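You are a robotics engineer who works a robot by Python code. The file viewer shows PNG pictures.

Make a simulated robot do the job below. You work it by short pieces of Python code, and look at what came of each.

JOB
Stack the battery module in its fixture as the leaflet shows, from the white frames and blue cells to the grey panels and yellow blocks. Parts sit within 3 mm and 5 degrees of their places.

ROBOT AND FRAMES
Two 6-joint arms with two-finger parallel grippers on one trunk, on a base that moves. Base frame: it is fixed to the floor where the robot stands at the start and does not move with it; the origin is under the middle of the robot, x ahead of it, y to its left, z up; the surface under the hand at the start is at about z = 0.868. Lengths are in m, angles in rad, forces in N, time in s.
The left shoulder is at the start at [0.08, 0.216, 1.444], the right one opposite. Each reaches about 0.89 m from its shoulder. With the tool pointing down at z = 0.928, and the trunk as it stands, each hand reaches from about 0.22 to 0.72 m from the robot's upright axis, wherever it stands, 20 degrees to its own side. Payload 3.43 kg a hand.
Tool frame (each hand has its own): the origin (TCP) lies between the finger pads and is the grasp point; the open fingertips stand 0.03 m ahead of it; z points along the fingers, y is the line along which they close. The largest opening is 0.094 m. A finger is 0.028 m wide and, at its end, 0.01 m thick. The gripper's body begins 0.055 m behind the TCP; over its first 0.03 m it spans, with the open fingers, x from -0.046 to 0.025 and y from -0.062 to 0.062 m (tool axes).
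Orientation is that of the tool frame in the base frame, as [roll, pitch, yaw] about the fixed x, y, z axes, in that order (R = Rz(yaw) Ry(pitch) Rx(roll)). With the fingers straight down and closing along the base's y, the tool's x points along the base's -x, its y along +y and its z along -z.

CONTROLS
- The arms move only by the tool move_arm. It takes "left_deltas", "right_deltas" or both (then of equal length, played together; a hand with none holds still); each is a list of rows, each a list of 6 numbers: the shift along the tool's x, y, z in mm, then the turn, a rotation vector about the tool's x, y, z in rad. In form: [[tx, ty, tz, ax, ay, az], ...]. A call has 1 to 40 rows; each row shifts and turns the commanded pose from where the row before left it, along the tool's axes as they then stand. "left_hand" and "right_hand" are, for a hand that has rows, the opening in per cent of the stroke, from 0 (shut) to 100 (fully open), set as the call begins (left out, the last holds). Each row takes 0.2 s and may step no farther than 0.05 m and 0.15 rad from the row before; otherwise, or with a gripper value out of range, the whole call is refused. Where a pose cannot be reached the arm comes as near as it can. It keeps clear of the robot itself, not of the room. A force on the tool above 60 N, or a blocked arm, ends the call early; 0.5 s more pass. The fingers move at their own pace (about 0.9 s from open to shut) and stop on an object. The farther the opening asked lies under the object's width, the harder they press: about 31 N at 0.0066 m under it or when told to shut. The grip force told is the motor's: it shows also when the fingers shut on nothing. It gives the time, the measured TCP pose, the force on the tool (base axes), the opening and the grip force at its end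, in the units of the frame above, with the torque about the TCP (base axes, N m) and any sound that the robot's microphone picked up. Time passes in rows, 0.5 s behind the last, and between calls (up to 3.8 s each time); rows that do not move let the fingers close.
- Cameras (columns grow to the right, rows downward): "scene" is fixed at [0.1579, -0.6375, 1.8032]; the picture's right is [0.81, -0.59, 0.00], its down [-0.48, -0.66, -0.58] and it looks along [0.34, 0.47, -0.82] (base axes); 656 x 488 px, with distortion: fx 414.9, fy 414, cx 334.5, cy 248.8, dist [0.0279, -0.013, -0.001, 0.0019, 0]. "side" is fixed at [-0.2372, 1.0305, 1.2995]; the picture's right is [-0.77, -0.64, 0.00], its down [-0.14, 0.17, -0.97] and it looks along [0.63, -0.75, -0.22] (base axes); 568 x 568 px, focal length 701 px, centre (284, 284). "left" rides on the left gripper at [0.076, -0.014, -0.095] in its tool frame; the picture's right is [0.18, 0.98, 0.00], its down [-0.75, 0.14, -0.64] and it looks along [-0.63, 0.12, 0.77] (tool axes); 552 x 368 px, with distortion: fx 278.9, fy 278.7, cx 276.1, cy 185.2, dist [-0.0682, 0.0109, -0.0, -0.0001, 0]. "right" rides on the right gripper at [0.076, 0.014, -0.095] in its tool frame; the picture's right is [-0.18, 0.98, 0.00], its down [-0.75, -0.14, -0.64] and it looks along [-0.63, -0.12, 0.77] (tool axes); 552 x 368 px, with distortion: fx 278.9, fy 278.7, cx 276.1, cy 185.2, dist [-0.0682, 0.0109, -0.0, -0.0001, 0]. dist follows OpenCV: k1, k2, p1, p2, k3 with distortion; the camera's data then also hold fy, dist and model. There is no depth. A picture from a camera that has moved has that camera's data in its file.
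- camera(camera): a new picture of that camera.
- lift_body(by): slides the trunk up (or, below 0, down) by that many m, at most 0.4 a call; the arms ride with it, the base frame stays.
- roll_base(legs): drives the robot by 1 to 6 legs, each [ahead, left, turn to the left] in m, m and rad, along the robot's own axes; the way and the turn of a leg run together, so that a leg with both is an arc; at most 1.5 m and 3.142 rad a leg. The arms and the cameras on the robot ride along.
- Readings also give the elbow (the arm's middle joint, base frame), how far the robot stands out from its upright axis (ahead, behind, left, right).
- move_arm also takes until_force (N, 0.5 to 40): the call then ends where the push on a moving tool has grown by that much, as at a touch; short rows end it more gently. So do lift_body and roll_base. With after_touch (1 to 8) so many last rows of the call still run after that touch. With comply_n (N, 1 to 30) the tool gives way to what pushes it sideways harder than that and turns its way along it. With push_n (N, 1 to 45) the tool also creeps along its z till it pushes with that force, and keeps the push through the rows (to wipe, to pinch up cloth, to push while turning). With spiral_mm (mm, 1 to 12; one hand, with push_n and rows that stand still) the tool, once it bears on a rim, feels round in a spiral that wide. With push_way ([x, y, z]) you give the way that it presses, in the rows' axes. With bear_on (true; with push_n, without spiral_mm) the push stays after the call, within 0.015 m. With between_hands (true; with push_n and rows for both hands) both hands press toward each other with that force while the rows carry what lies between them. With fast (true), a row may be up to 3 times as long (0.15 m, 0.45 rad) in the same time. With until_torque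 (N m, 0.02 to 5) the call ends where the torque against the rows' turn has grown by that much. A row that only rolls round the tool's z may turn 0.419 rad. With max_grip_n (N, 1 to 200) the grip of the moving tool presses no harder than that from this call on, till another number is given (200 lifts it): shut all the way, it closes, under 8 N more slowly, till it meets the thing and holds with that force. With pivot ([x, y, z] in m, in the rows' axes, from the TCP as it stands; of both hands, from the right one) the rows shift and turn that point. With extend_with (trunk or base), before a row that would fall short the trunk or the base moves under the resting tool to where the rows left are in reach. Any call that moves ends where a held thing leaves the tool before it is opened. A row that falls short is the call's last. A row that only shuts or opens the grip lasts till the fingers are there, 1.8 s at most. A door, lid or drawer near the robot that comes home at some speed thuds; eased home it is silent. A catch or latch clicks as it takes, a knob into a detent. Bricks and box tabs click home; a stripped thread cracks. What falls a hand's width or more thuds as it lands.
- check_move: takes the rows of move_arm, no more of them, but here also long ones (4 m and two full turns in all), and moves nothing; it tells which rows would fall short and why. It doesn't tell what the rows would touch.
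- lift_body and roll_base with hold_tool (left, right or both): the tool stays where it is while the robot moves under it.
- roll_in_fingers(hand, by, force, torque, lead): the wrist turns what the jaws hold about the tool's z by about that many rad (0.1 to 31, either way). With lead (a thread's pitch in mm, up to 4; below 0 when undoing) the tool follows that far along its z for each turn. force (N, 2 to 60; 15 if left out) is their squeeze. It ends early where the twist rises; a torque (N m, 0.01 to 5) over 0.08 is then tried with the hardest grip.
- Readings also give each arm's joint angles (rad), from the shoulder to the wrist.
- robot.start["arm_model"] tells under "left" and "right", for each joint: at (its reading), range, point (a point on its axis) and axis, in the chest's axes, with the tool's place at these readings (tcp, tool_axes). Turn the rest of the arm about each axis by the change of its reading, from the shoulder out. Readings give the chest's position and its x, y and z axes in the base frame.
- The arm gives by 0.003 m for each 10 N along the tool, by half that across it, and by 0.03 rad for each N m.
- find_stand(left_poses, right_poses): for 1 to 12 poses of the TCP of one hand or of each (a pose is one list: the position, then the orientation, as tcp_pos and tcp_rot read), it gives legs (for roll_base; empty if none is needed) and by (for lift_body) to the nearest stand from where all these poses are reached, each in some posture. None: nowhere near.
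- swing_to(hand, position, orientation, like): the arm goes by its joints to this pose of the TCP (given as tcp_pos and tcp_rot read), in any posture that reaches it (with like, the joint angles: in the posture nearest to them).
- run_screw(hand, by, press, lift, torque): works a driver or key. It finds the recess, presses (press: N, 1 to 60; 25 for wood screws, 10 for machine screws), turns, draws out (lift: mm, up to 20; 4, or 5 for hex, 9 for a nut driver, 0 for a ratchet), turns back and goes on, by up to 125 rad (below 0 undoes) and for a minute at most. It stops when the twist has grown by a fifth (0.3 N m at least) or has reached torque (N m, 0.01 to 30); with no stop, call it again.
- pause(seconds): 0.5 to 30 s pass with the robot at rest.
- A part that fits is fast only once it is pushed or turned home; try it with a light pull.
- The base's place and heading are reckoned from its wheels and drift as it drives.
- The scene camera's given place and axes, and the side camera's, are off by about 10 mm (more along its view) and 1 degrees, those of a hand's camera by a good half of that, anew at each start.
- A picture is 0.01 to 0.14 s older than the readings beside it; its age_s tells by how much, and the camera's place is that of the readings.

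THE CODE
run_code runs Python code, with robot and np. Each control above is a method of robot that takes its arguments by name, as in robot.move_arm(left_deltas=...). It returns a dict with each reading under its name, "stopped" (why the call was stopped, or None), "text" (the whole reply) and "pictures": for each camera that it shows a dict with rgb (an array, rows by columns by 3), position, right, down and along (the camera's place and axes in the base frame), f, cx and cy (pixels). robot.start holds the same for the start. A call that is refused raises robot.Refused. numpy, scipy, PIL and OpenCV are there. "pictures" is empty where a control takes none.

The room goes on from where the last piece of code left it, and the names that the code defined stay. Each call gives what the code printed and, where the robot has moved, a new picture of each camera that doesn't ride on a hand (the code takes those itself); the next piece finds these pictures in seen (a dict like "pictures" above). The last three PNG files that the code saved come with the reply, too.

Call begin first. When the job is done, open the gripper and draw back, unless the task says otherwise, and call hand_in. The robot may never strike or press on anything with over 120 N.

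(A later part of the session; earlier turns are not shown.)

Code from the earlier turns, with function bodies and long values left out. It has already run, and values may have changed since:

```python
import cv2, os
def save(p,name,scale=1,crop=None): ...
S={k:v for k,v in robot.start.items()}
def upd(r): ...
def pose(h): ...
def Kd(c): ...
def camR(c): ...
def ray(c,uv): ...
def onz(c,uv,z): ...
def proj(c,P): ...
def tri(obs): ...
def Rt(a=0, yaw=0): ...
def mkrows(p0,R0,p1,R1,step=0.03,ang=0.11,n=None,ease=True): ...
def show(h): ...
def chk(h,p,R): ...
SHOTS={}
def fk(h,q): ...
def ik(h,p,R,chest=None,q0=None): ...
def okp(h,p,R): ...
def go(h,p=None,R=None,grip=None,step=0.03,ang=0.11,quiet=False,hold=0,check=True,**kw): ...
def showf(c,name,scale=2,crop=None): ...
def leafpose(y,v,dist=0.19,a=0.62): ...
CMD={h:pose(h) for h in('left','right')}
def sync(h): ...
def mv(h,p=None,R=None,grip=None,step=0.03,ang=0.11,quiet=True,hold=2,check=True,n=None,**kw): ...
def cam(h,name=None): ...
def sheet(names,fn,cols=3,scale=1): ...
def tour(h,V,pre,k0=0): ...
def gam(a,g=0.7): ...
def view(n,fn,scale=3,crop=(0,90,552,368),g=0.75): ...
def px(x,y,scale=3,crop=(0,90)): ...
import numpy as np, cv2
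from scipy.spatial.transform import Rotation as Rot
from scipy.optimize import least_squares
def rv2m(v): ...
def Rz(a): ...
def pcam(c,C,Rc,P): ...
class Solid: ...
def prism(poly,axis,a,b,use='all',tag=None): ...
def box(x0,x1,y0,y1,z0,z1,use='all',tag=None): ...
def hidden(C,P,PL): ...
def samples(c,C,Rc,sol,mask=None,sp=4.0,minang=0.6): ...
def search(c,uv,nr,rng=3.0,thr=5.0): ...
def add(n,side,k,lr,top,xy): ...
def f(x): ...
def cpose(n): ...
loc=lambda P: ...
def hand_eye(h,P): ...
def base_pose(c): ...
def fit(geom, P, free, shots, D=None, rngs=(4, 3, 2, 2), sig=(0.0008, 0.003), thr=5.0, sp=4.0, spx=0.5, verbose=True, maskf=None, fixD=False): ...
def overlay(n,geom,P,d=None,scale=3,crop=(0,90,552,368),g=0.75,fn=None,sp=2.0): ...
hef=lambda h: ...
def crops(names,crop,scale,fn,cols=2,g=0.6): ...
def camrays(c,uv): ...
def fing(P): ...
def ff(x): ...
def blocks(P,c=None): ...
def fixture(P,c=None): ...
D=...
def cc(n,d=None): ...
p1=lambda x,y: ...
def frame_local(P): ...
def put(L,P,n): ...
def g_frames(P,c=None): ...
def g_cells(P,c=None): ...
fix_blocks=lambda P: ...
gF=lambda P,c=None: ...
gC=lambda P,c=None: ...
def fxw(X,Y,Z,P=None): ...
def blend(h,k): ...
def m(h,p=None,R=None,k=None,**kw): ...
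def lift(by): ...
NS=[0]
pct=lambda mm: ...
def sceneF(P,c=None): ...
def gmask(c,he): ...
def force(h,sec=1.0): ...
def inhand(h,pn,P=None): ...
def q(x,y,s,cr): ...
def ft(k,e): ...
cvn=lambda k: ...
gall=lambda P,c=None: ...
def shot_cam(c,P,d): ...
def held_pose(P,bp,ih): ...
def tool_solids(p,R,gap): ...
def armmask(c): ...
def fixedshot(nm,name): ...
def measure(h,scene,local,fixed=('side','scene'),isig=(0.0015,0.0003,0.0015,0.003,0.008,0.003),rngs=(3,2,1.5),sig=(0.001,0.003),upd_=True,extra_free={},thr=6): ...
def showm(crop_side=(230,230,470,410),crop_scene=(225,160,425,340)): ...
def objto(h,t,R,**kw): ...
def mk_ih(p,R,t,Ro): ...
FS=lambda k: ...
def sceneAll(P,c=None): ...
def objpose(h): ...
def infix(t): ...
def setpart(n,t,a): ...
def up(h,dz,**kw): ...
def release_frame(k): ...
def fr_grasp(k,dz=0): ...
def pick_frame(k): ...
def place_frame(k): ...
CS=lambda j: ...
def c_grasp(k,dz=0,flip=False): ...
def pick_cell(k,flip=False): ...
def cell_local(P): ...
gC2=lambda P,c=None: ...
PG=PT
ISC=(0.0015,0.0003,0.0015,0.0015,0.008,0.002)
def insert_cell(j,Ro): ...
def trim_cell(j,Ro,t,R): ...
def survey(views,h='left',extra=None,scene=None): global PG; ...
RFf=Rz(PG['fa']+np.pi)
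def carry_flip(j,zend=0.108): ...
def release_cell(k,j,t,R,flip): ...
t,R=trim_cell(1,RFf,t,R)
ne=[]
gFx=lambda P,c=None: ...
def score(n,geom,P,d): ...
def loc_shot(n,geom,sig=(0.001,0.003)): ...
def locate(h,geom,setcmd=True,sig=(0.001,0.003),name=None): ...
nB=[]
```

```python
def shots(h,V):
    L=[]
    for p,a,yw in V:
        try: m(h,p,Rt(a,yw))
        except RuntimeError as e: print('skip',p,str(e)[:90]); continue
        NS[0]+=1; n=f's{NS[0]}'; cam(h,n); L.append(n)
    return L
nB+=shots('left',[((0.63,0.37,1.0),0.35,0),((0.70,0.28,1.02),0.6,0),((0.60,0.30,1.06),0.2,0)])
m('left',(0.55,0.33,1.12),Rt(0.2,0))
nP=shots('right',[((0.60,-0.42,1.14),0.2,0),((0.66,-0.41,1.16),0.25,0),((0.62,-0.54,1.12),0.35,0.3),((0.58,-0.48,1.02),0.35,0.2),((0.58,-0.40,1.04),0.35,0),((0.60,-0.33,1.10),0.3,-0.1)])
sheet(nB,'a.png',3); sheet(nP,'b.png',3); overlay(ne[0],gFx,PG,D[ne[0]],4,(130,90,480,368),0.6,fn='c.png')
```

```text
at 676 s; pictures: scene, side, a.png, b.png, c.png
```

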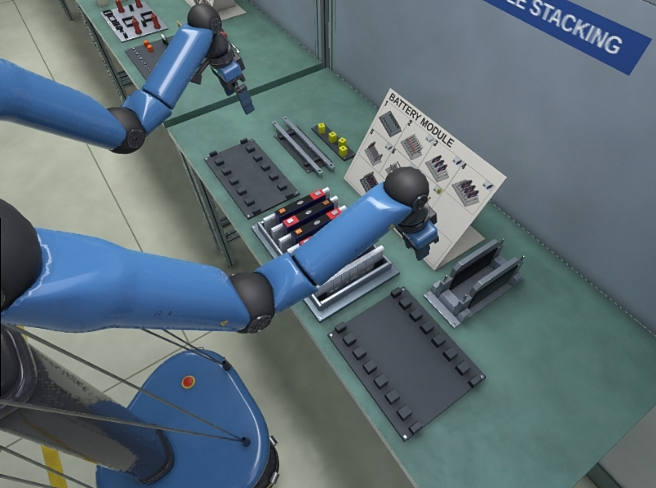

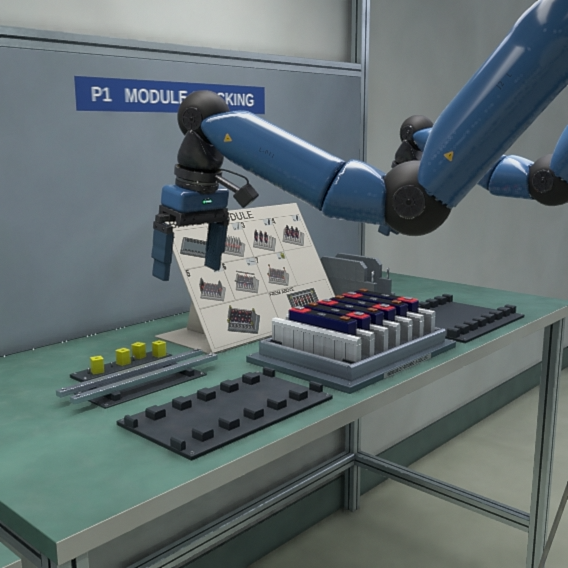

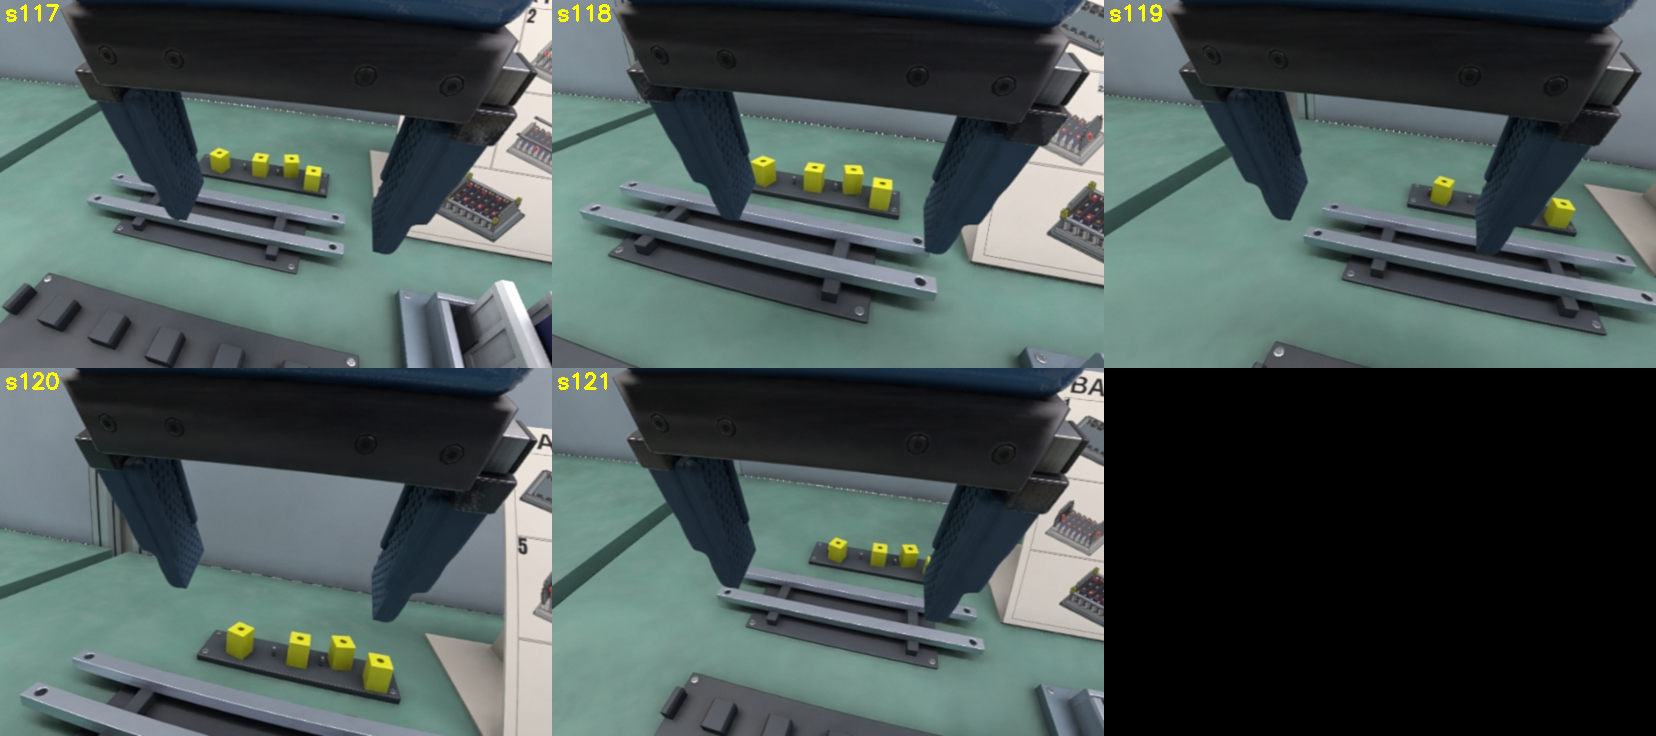

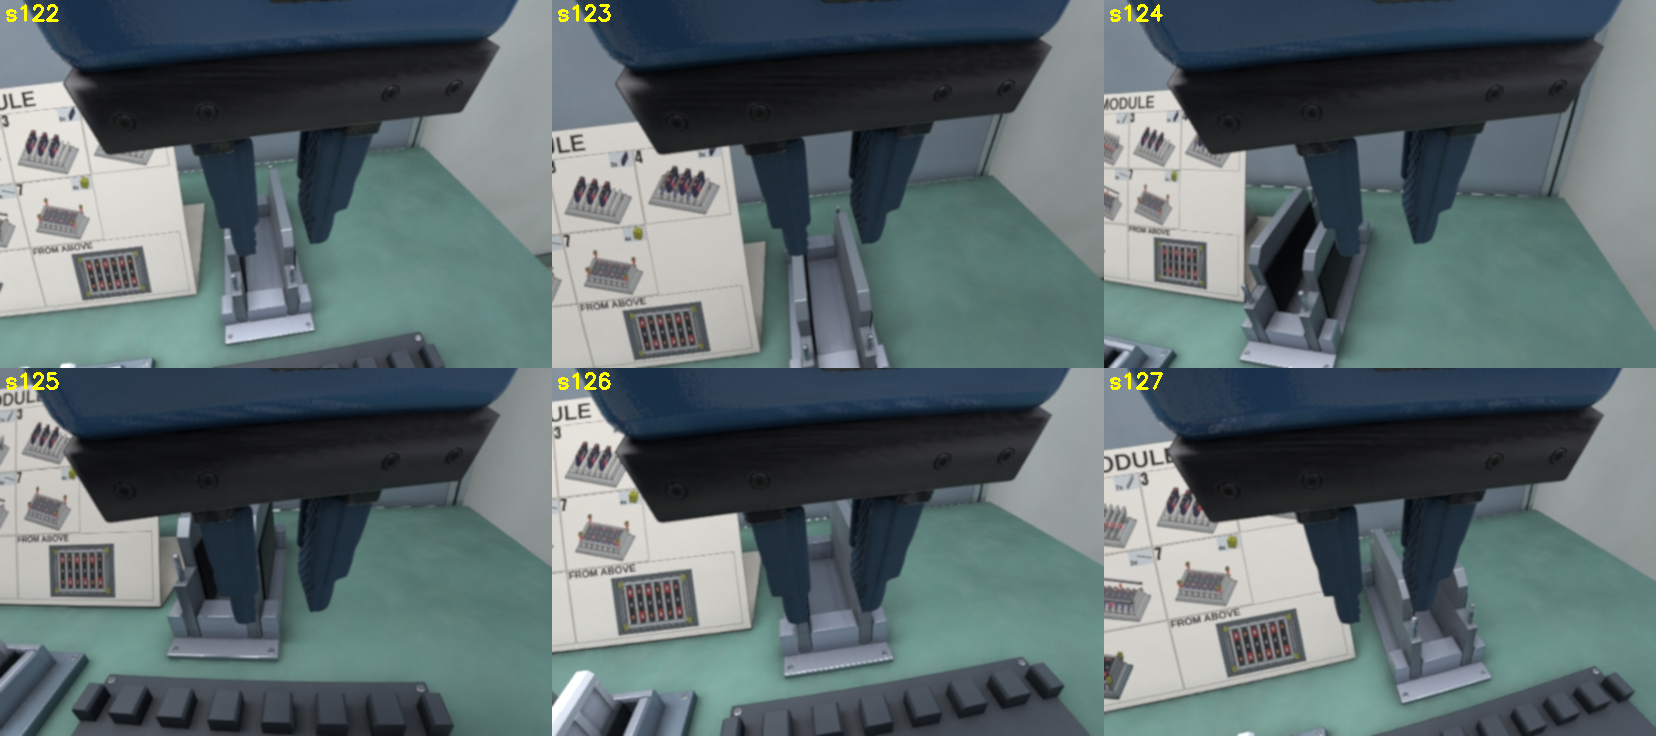

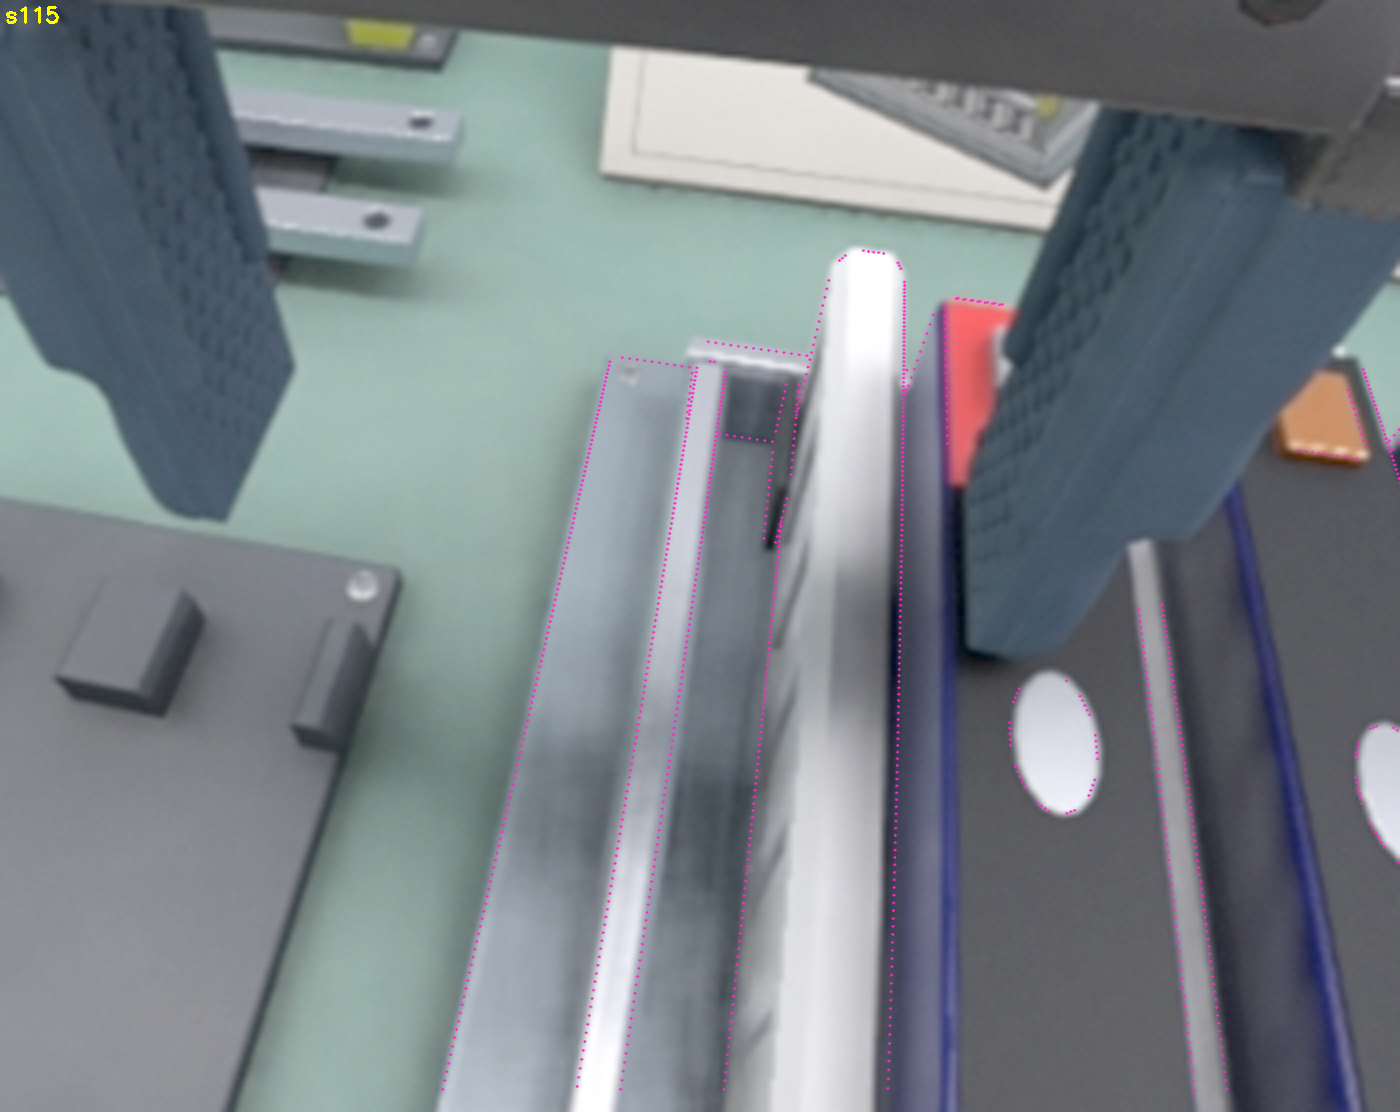

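```python
m('right',(0.50,-0.34,1.10),Rt(0.3,0),grip=100)
r=upd(robot.roll_base(legs=[[0.128,-0.05,0.0]])); print(r['stopped']); upd(robot.pause(seconds=2.0)); print(S['robot x, y, heading'],S['stands out'])
sync('left'); sync('right')
OFF=np.zeros(6)
def rawpose(h): return np.array(S[h+'_tcp_pos'],float), Rot.from_euler('xyz',S[h+'_tcp_rot']).as_matrix()
PIV=np.array([0.55,-0.1,1.0])
def pose(h):
    p,R=rawpose(h); Q=rv2m(OFF[3:]); return Q@(p-PIV)+PIV+OFF[:3],Q@R
def register(h,V,scene):
    global OFF
    E=[]
    for p,a,yw in V:
        m(h,p,Rt(a,yw)); sync(h); NS[0]+=1; n=f's{NS[0]}'; c=cam(h,n)
        _,DD=fit(scene,PG,{},[n],rngs=(8,6,4,3,2,1.5),sig=(0.003,0.006),verbose=False); s1=score(n,scene,PG,DD[n]); d=DD[n]
        s2,d2,_=loc_shot(n,scene,(0.003,0.006))
        if s2>s1: d=d2
        D[n]=d; print(n,(d*1000).round(1),round(s1),round(s2),fit.last); E.append((c['tcp'],d))
    yaw=np.mean([d[5] for p,d in E]); t=np.mean([d[:3]-(Rz(yaw)@(p-PIV)-(p-PIV)) for p,d in E],0); t[2]=0
    OFF=OFF+np.r_[t,0,0,yaw]; print('OFF',OFF*1000); sync('left'); sync('right'); return n
n=register('right',[((0.56,-0.20,1.08),0.25,0),((0.52,-0.10,1.06),0.2,0),((0.58,-0.02,1.07),0.2,0),((0.50,-0.18,1.04),0.2,0)],sceneAll)
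overlay(n,sceneAll,PG,D[n],fn='a.png')
```

```text
None
[0.0664, -0.1194, 0.002] [0.643, 0.4, 0.46, 0.356]
s128 [ 1.3  0.2 -0.3 -3.6  2.6 -3.1] 356 356 (524, np.float64(0.2728079827196986))
s129 [ 0.3  0.6  0.8 -0.8 -1.1 -1.8] 502 502 (770, np.float64(0.36460201108677537))
s130 [ 1.1  0.  -0.3  1.8 -0.7  0.1] 462 462 (774, np.float64(0.35590644103617086))
s131 [ 1.4 -1.5 -0.6 -1.5 -1.8 -3.6] 473 473 (710, np.float64(0.27112496355431703))
OFF [ 1.0788 -0.1746  0.      0.      0.     -2.0847]
at 690 s; pictures: scene, side, a.png
```

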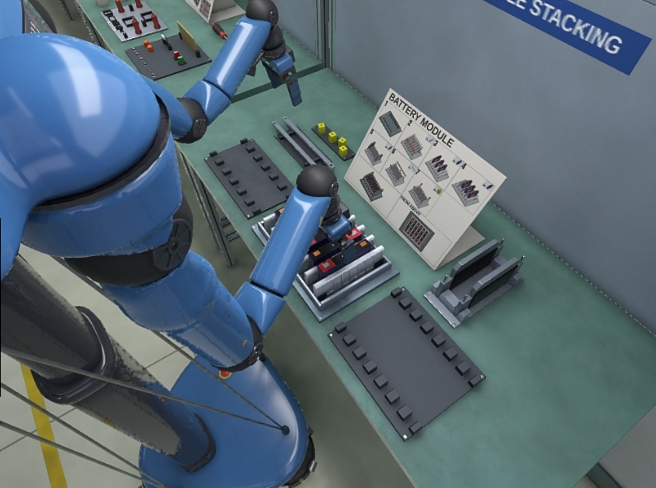

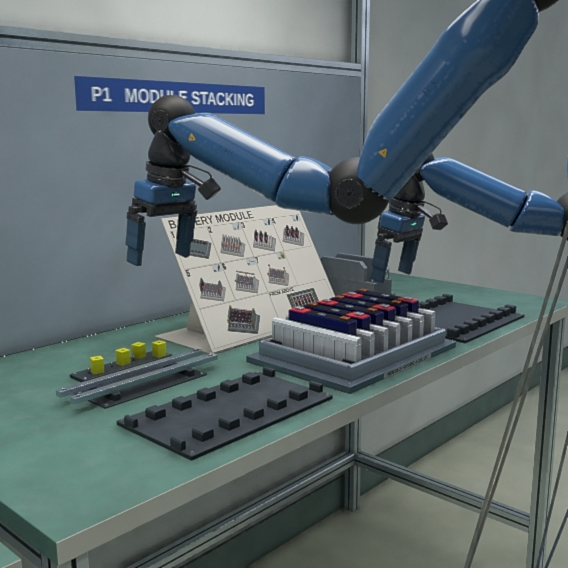

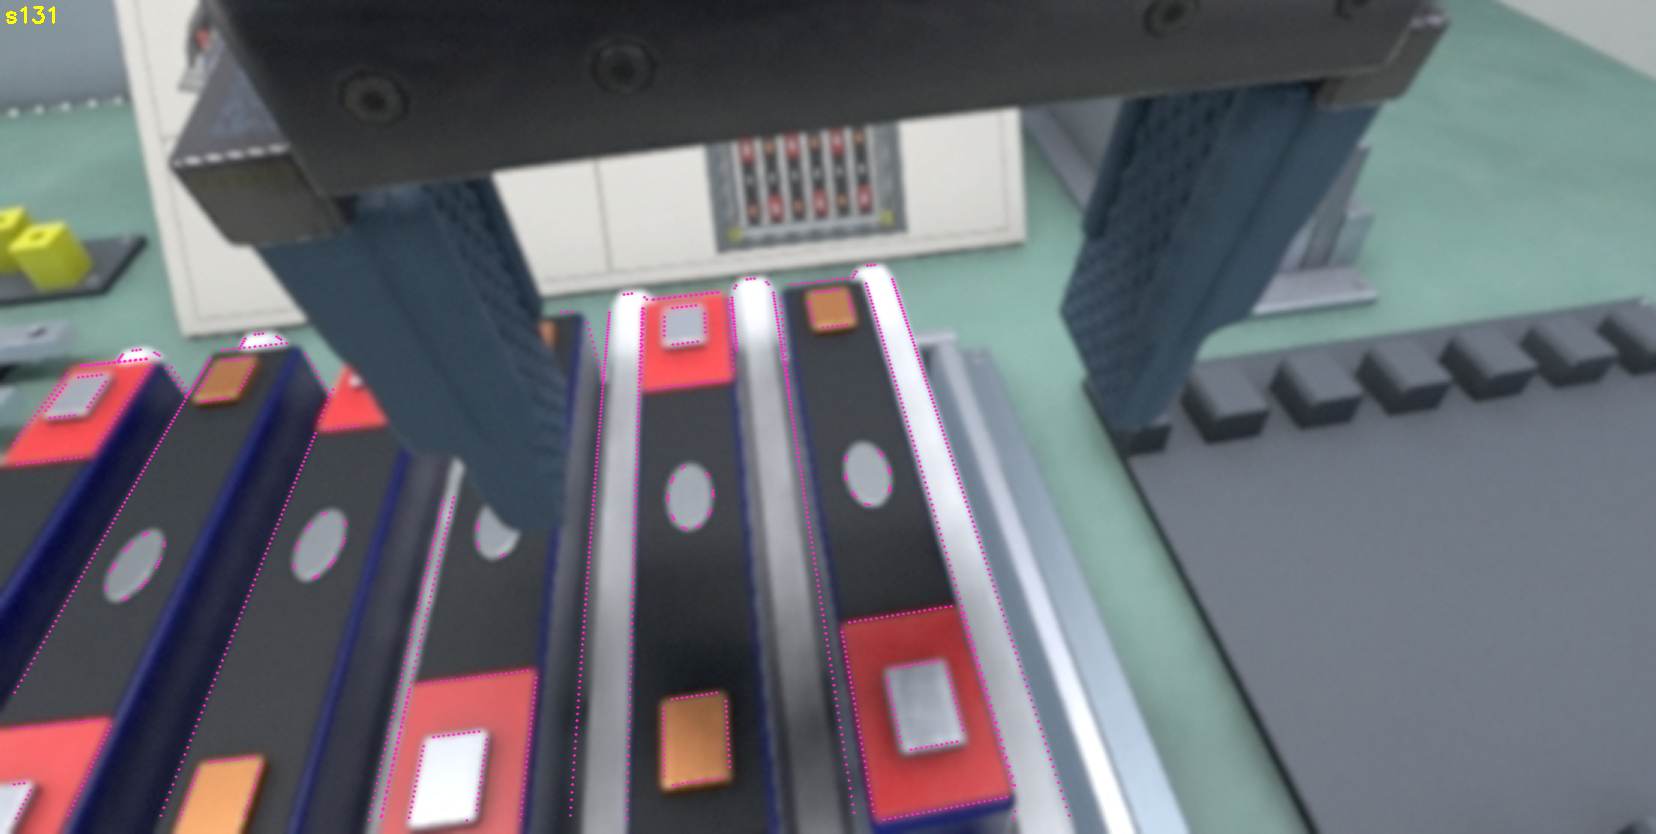

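```python
m('right',(0.58,-0.38,1.09),Rt(0.25,0))
nP2=shots('right',[((0.68,-0.42,1.10),0.2,0),((0.75,-0.42,1.10),0.1,0),((0.72,-0.54,1.06),0.25,0.6),((0.70,-0.57,1.03),0.3,1.0),((0.74,-0.52,1.08),0.1,1.5),((0.66,-0.47,1.05),0.3,0.2),((0.64,-0.41,1.02),0.35,0)])
sheet(nP2,'a.png',3); view(nP2[3],'b.png',3,g=0.6); view(nP2[0],'c.png',3,g=0.6)
```

```text
at 707 s; pictures: scene, side, a.png, b.png, c.png
```

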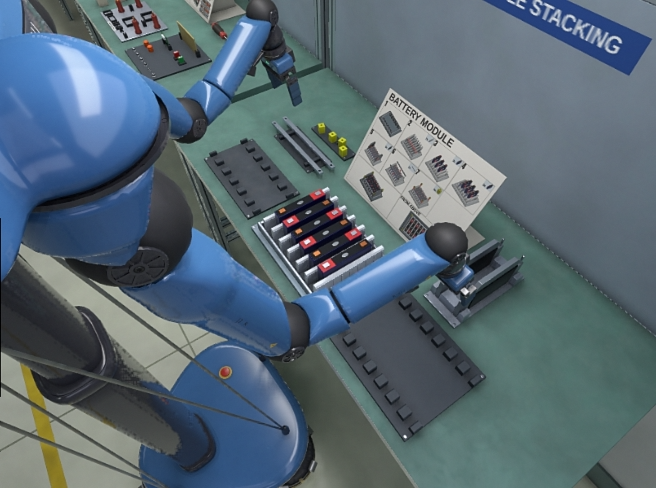

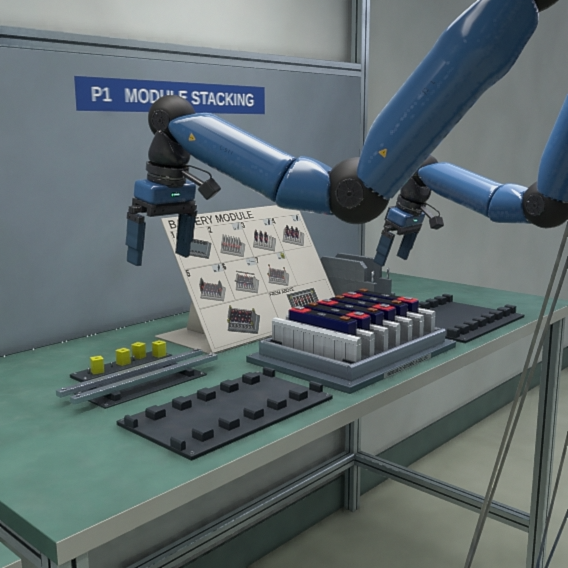

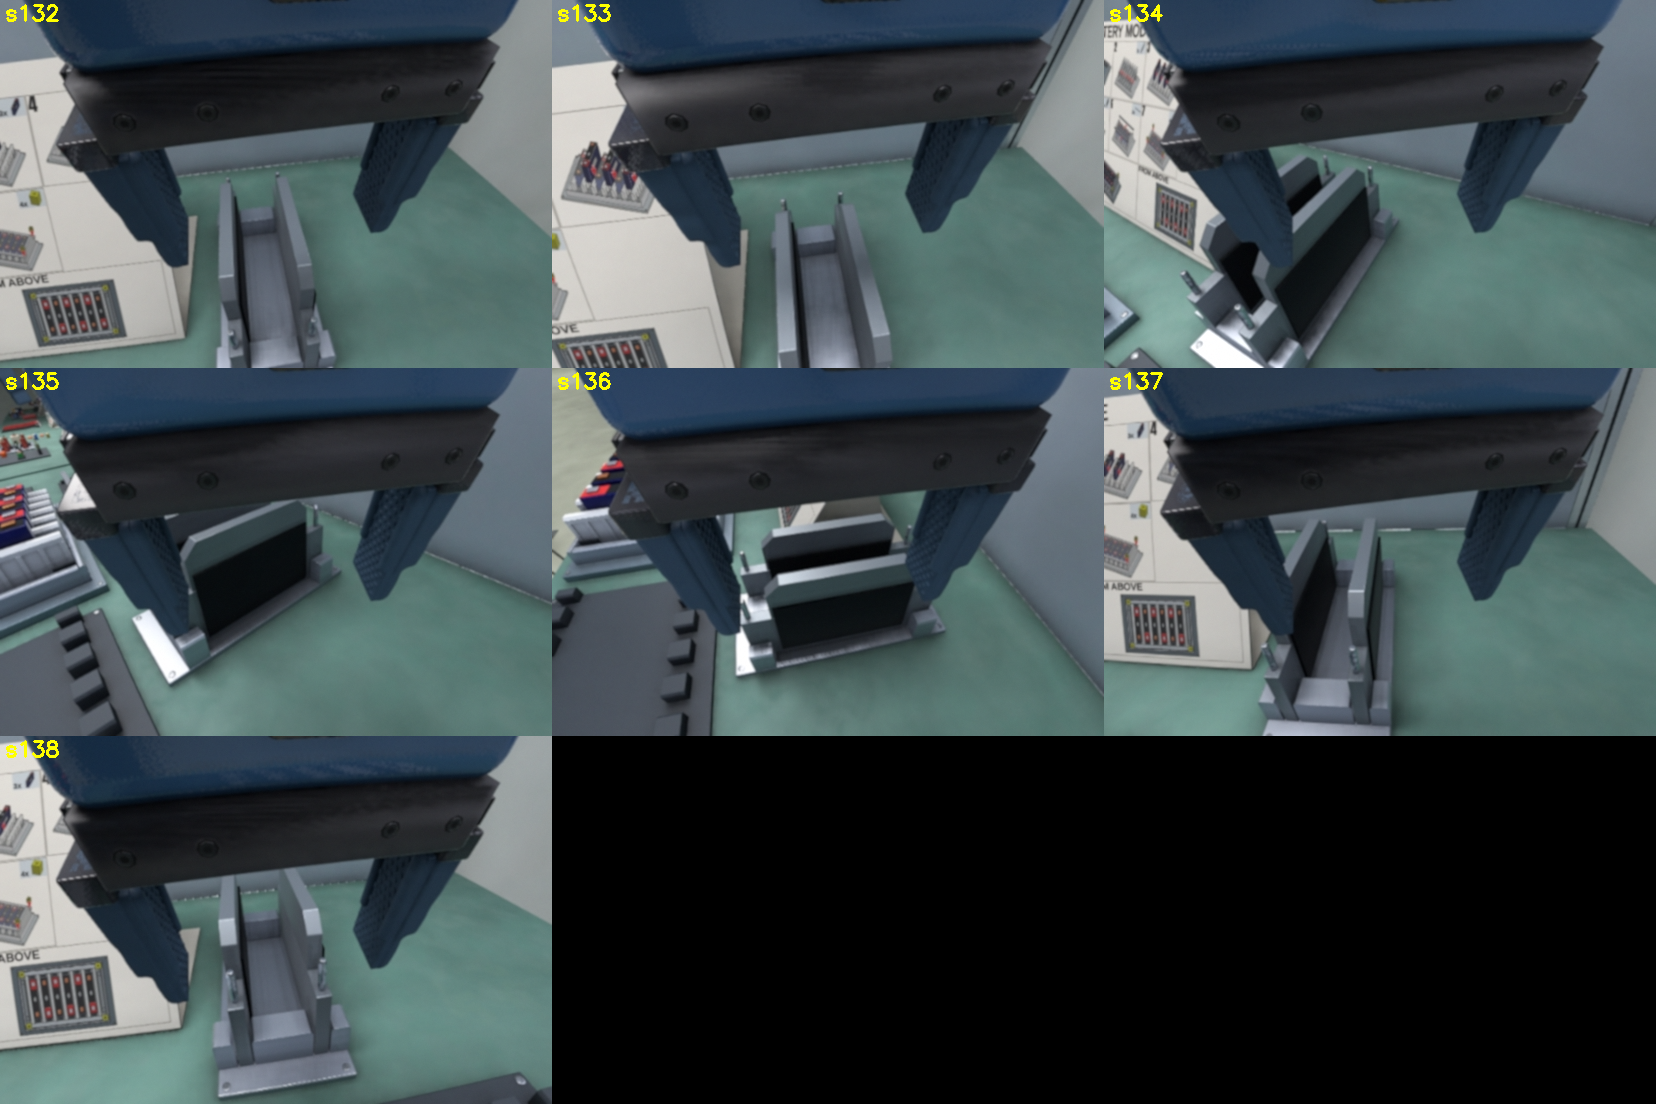

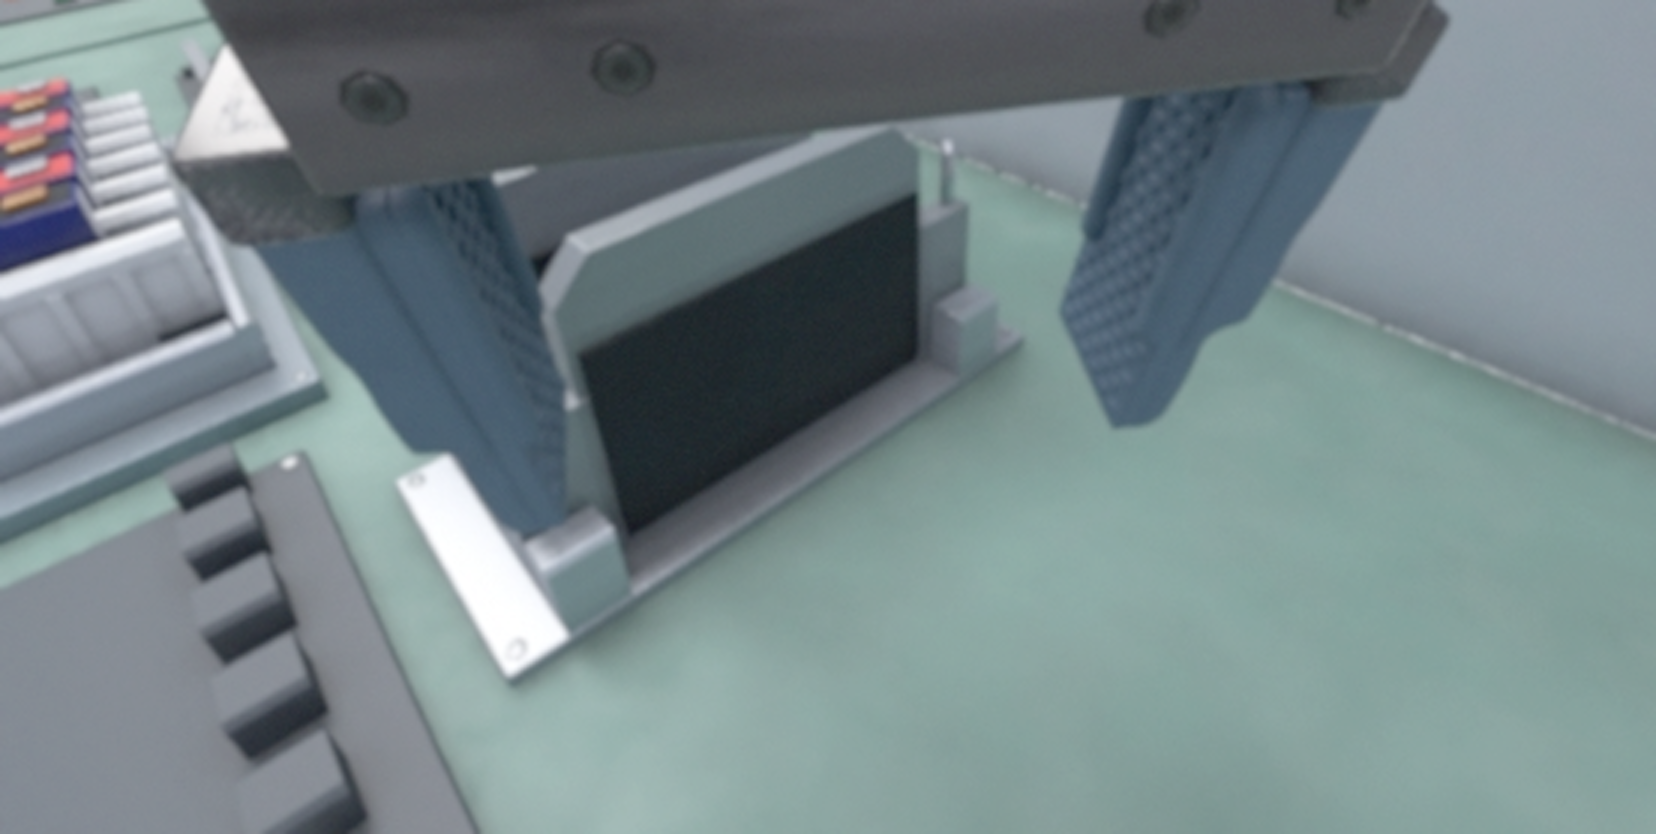

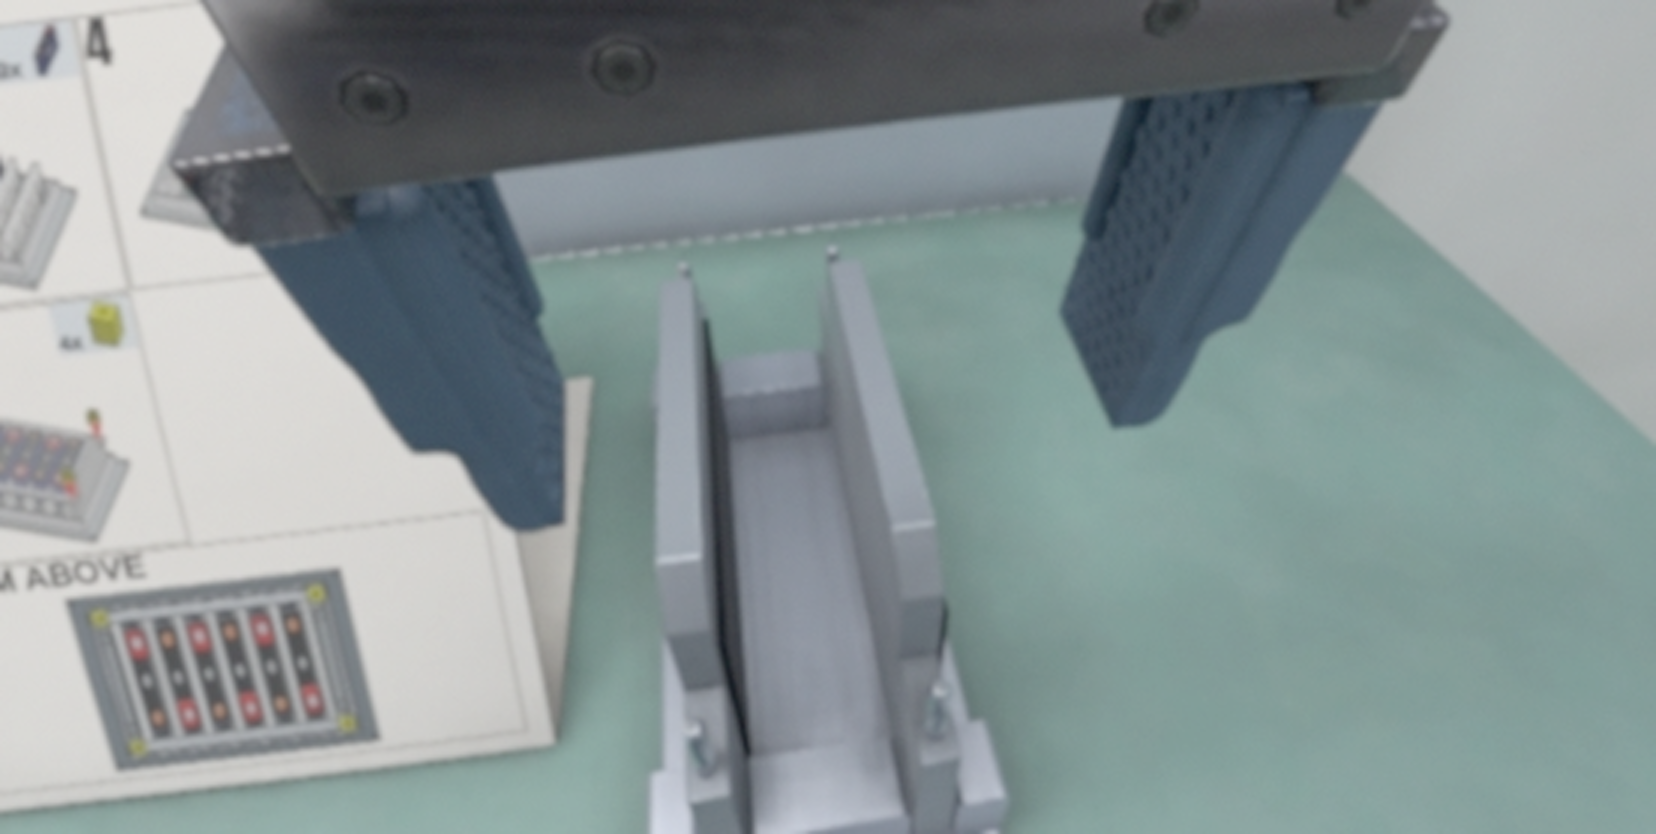

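```python
view('s134','a.png',4,(40,130,340,368),0.6); view('s136','b.png',4,(150,120,420,330),0.6); view('s138','c.png',4,(170,110,400,368),0.6)
```

```text
at 707 s; pictures: a.png, b.png, c.png
```

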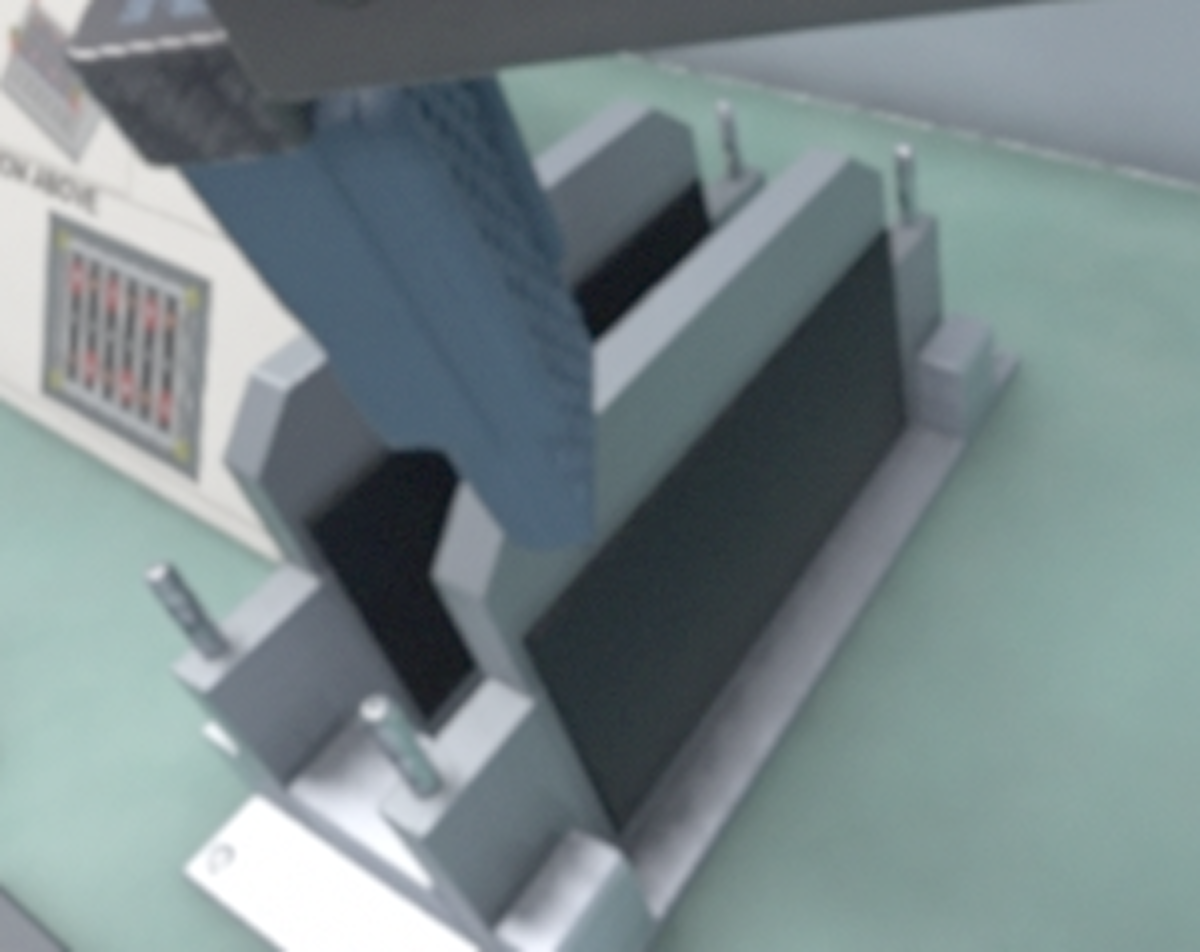

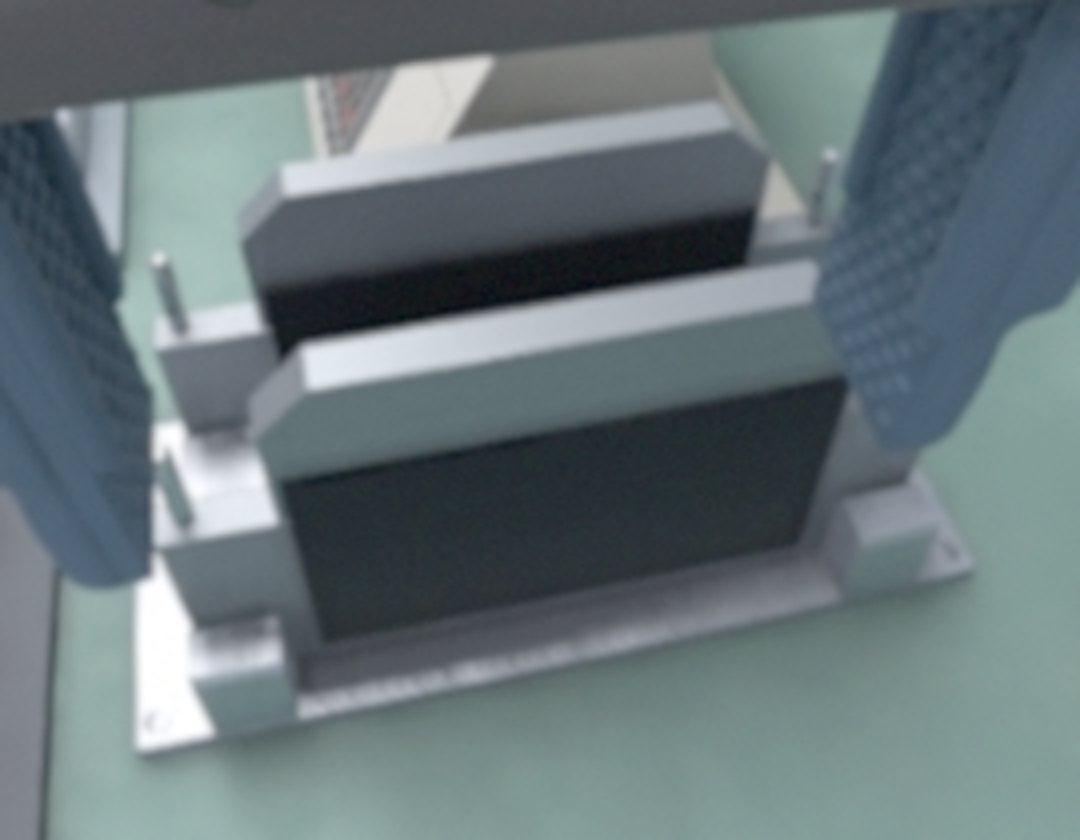

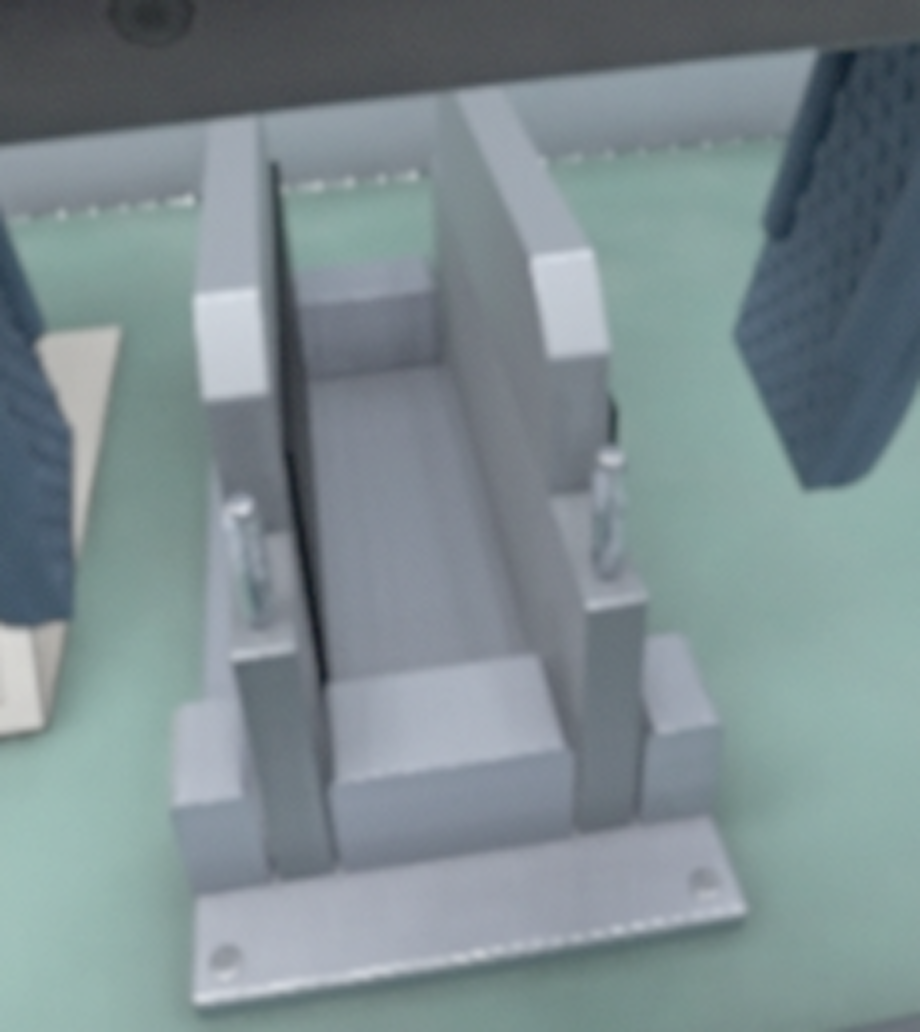

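```python
def cyl(x,y,r,z0,z1,n=10,use='sil',tag='pin'):
    a=np.linspace(0,2*np.pi,n,endpoint=False); return prism(np.c_[x+r*np.cos(a),y+r*np.sin(a)],2,z0,z1,use,tag)
def panel_local(P):
    w=P['Pt']/2; l=P['Pl']/2; u=P['Pu']/2; H=P['Ph']; c=P['Pc']; s=P['Ps']
    nb=lambda so,a,b,sil: sil or True
    L=[box(-l,-u,-w,w,0,s,use=lambda so,a,b,sil: not(a in(1,2,5,6) and b in(1,2,5,6)),tag='pan'),box(u,l,-w,w,0,s,use=lambda so,a,b,sil: not(a in(0,3,4,7) and b in(0,3,4,7)),tag='pan'),
       prism([(-u,s),(u,s),(u,H-c),(u-c,H),(-u+c,H),(-u,H-c)],1,-w,w,use=lambda so,a,b,sil: not(a%6<2 and b%6<2),tag='pan'),box(-u,u,-w,w,0,s,use=None)]
    L.append(box(-P['Pd']/2,P['Pd']/2,-w-P['Pdt'],-w,P['Pd0'],P['Pd1'],use='sil',tag='pad'))
    for e in(1,-1): L.append(cyl(e*P['Pp'],0,P['Ppr'],s,s+P['Pph']))
    return L
A_=lambda x,y:px(x,y,4,(40,130)); B_=lambda x,y:px(x,y,4,(150,120)); C_=lambda x,y:px(x,y,4,(170,110))
PP_=[('s134',0,'pin',-1,0,A_(160,573)),('s134',1,'pin',-1,0,A_(374,708)),('s134',0,'pin',1,0,A_(724,105)),('s134',1,'pin',1,0,A_(903,150)),('s134',1,'sh',-1,-1,A_(424,837)),('s134',1,'in',-1,-1,A_(531,703)),('s134',1,'ch',-1,-1,A_(484,596)),('s134',1,'top',1,-1,A_(852,157)),
('s136',0,'pin',-1,0,B_(158,260)),('s136',0,'pin',1,0,B_(830,153)),('s136',0,'top',-1,-1,B_(283,195)),('s136',1,'top',-1,-1,B_(305,391)),('s136',1,'top',-1,1,B_(301,345)),('s136',1,'top',1,-1,B_(817,302)),('s136',1,'pt',-1,-1,B_(283,485)),('s136',1,'pt',1,-1,B_(845,378)),('s136',1,'pb',-1,-1,B_(323,641)),('s136',1,'pb',1,-1,B_(800,543)),
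('s138',0,'pin',-1,0,C_(240,507)),('s138',1,'pin',-1,0,C_(609,458)),('s138',0,'top',-1,1,C_(196,296)),('s138',0,'top',-1,-1,C_(254,290)),('s138',1,'top',-1,1,C_(533,258)),('s138',1,'top',-1,-1,C_(591,251)),('s138',0,'sh',-1,1,C_(234,659)),('s138',0,'sh',-1,-1,C_(296,651)),('s138',0,'bot',-1,1,C_(275,878)),('s138',0,'bot',-1,-1,C_(332,873)),('s138',1,'bot',-1,1,C_(579,830))]
PG.update(Pt=0.012,Pl=0.208,Pu=0.155,Ph=0.12,Pc=0.012,Ps=0.075,Pd=0.148,Pdt=0.002,Pd0=0.005,Pd1=0.085,Pp=0.097,Ppr=0.0028,Pph=0.022,Pz=0.868,P0x=0.78,P0y=-0.39,P0a=-0.04,P1x=0.78,P1y=-0.44,P1a=-0.04)
ks='Pt Pl Pu Ph Pc Ps Pd Pd0 Pd1 Pp Pph Pz P0x P0y P0a P1x P1y P1a'.split()
def ff(x):
    P=dict(PG); P.update(zip(ks,x)); r=[]
    for n,k,ty,e,s,uv in PP_:
        y=s*P['Pt']/2
        X=dict(pin=(e*P['Pp'],0,P['Ps']+P['Pph']),sh=(e*P['Pl']/2,y,P['Ps']),ch=(e*P['Pu']/2,y,P['Ph']-P['Pc']),top=(e*(P['Pu']/2-P['Pc']),y,P['Ph']),pt=(e*P['Pd']/2,y-0.002,P['Pd1']),pb=(e*P['Pd']/2,y-0.001,P['Pd0']),bot=(e*P['Pl']/2,y,0),**{'in':(e*P['Pu']/2,y,P['Ps'])})[ty]
        X=Rz(P[f'P{k}a'])@np.array(X)+[P[f'P{k}x'],P[f'P{k}y'],P['Pz']]; c=SHOTS[n]
        r+=list(pcam(c,*shot_cam(c,P,np.zeros(6)),X[None])[0]-uv)
    return np.array(r)
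s=least_squares(ff,[PG[k] for k in ks]); print({k:round(v*1000,1) for k,v in zip(ks,s.x)},s.fun.std()); PG.update(zip(ks,s.x))
rackP=[0,1]; placedP=[]
_sa=sceneAll
def sceneP(P,c=None):
    L=panel_local(P); return _sa(P)+sum([put(L,P,f'P{k}') for k in rackP+placedP],[])
gP=lambda P,c=None:sum([put(panel_local(P),P,f'P{k}') for k in(0,1)],[])
fp={**{k:0.002 for k in ks},'P0a':0.02,'P1a':0.02,'Pdt':0.001,'Ppr':0.001}
PT,DD=fit(gP,PG,fp,nP2+nP+['s86','s53','sc0'],{'s86':np.array([SHOTS['s86']['est'][0][i]-SHOTS['s86']['bp'][0][i] for i in range(3)]+[0,0,0]),'sc0':D['sc0']},rngs=(3,2,2,1.5),sp=3,thr=4); D.update({k:v for k,v in DD.items() if k not in('sc0',)}); PG=PT
overlay('s134',gP,PG,D['s134'],4,(40,130,340,368),0.6,fn='a.png'); overlay('s136',gP,PG,D['s136'],4,(150,120,420,330),0.6,fn='b.png'); overlay('s138',gP,PG,D['s138'],4,(170,110,400,368),0.6,fn='c.png')
```

```text
{'Pt': np.float64(10.9), 'Pl': np.float64(207.6), 'Pu': np.float64(146.2), 'Ph': np.float64(115.9), 'Pc': np.float64(13.2), 'Ps': np.float64(67.8), 'Pd': np.float64(141.6), 'Pd0': np.float64(6.1), 'Pd1': np.float64(85.2), 'Pp': np.float64(96.5), 'Pph': np.float64(28.5), 'Pz': np.float64(868.5), 'P0x': np.float64(776.6), 'P0y': np.float64(-384.9), 'P0a': np.float64(-40.1), 'P1x': np.float64(774.0), 'P1y': np.float64(-448.6), 'P1a': np.float64(-46.9)} 0.8950649841745748
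n 4425 med|r| 0.212
Pt=12.40(0.04); Pl=206.99(0.30); Pu=146.99(0.26); Ph=116.87(0.24); Pc=13.66(0.13); Ps=68.49(0.22); Pd=141.34(0.26); Pd0=8.30(0.34); Pd1=86.46(0.24); Pp=95.97(0.15); Pph=28.49(2.00); Pz=869.13(0.32); P0x=776.59(0.27); P0y=-385.27(0.19); P0a=-42.01(1.00); P1x=773.71(0.26); P1y=-449.09(0.21); P1a=-43.49(0.95); Pdt=2.65(0.07); Ppr=2.77(0.04)
at 707 s; pictures: a.png, b.png, c.png
```

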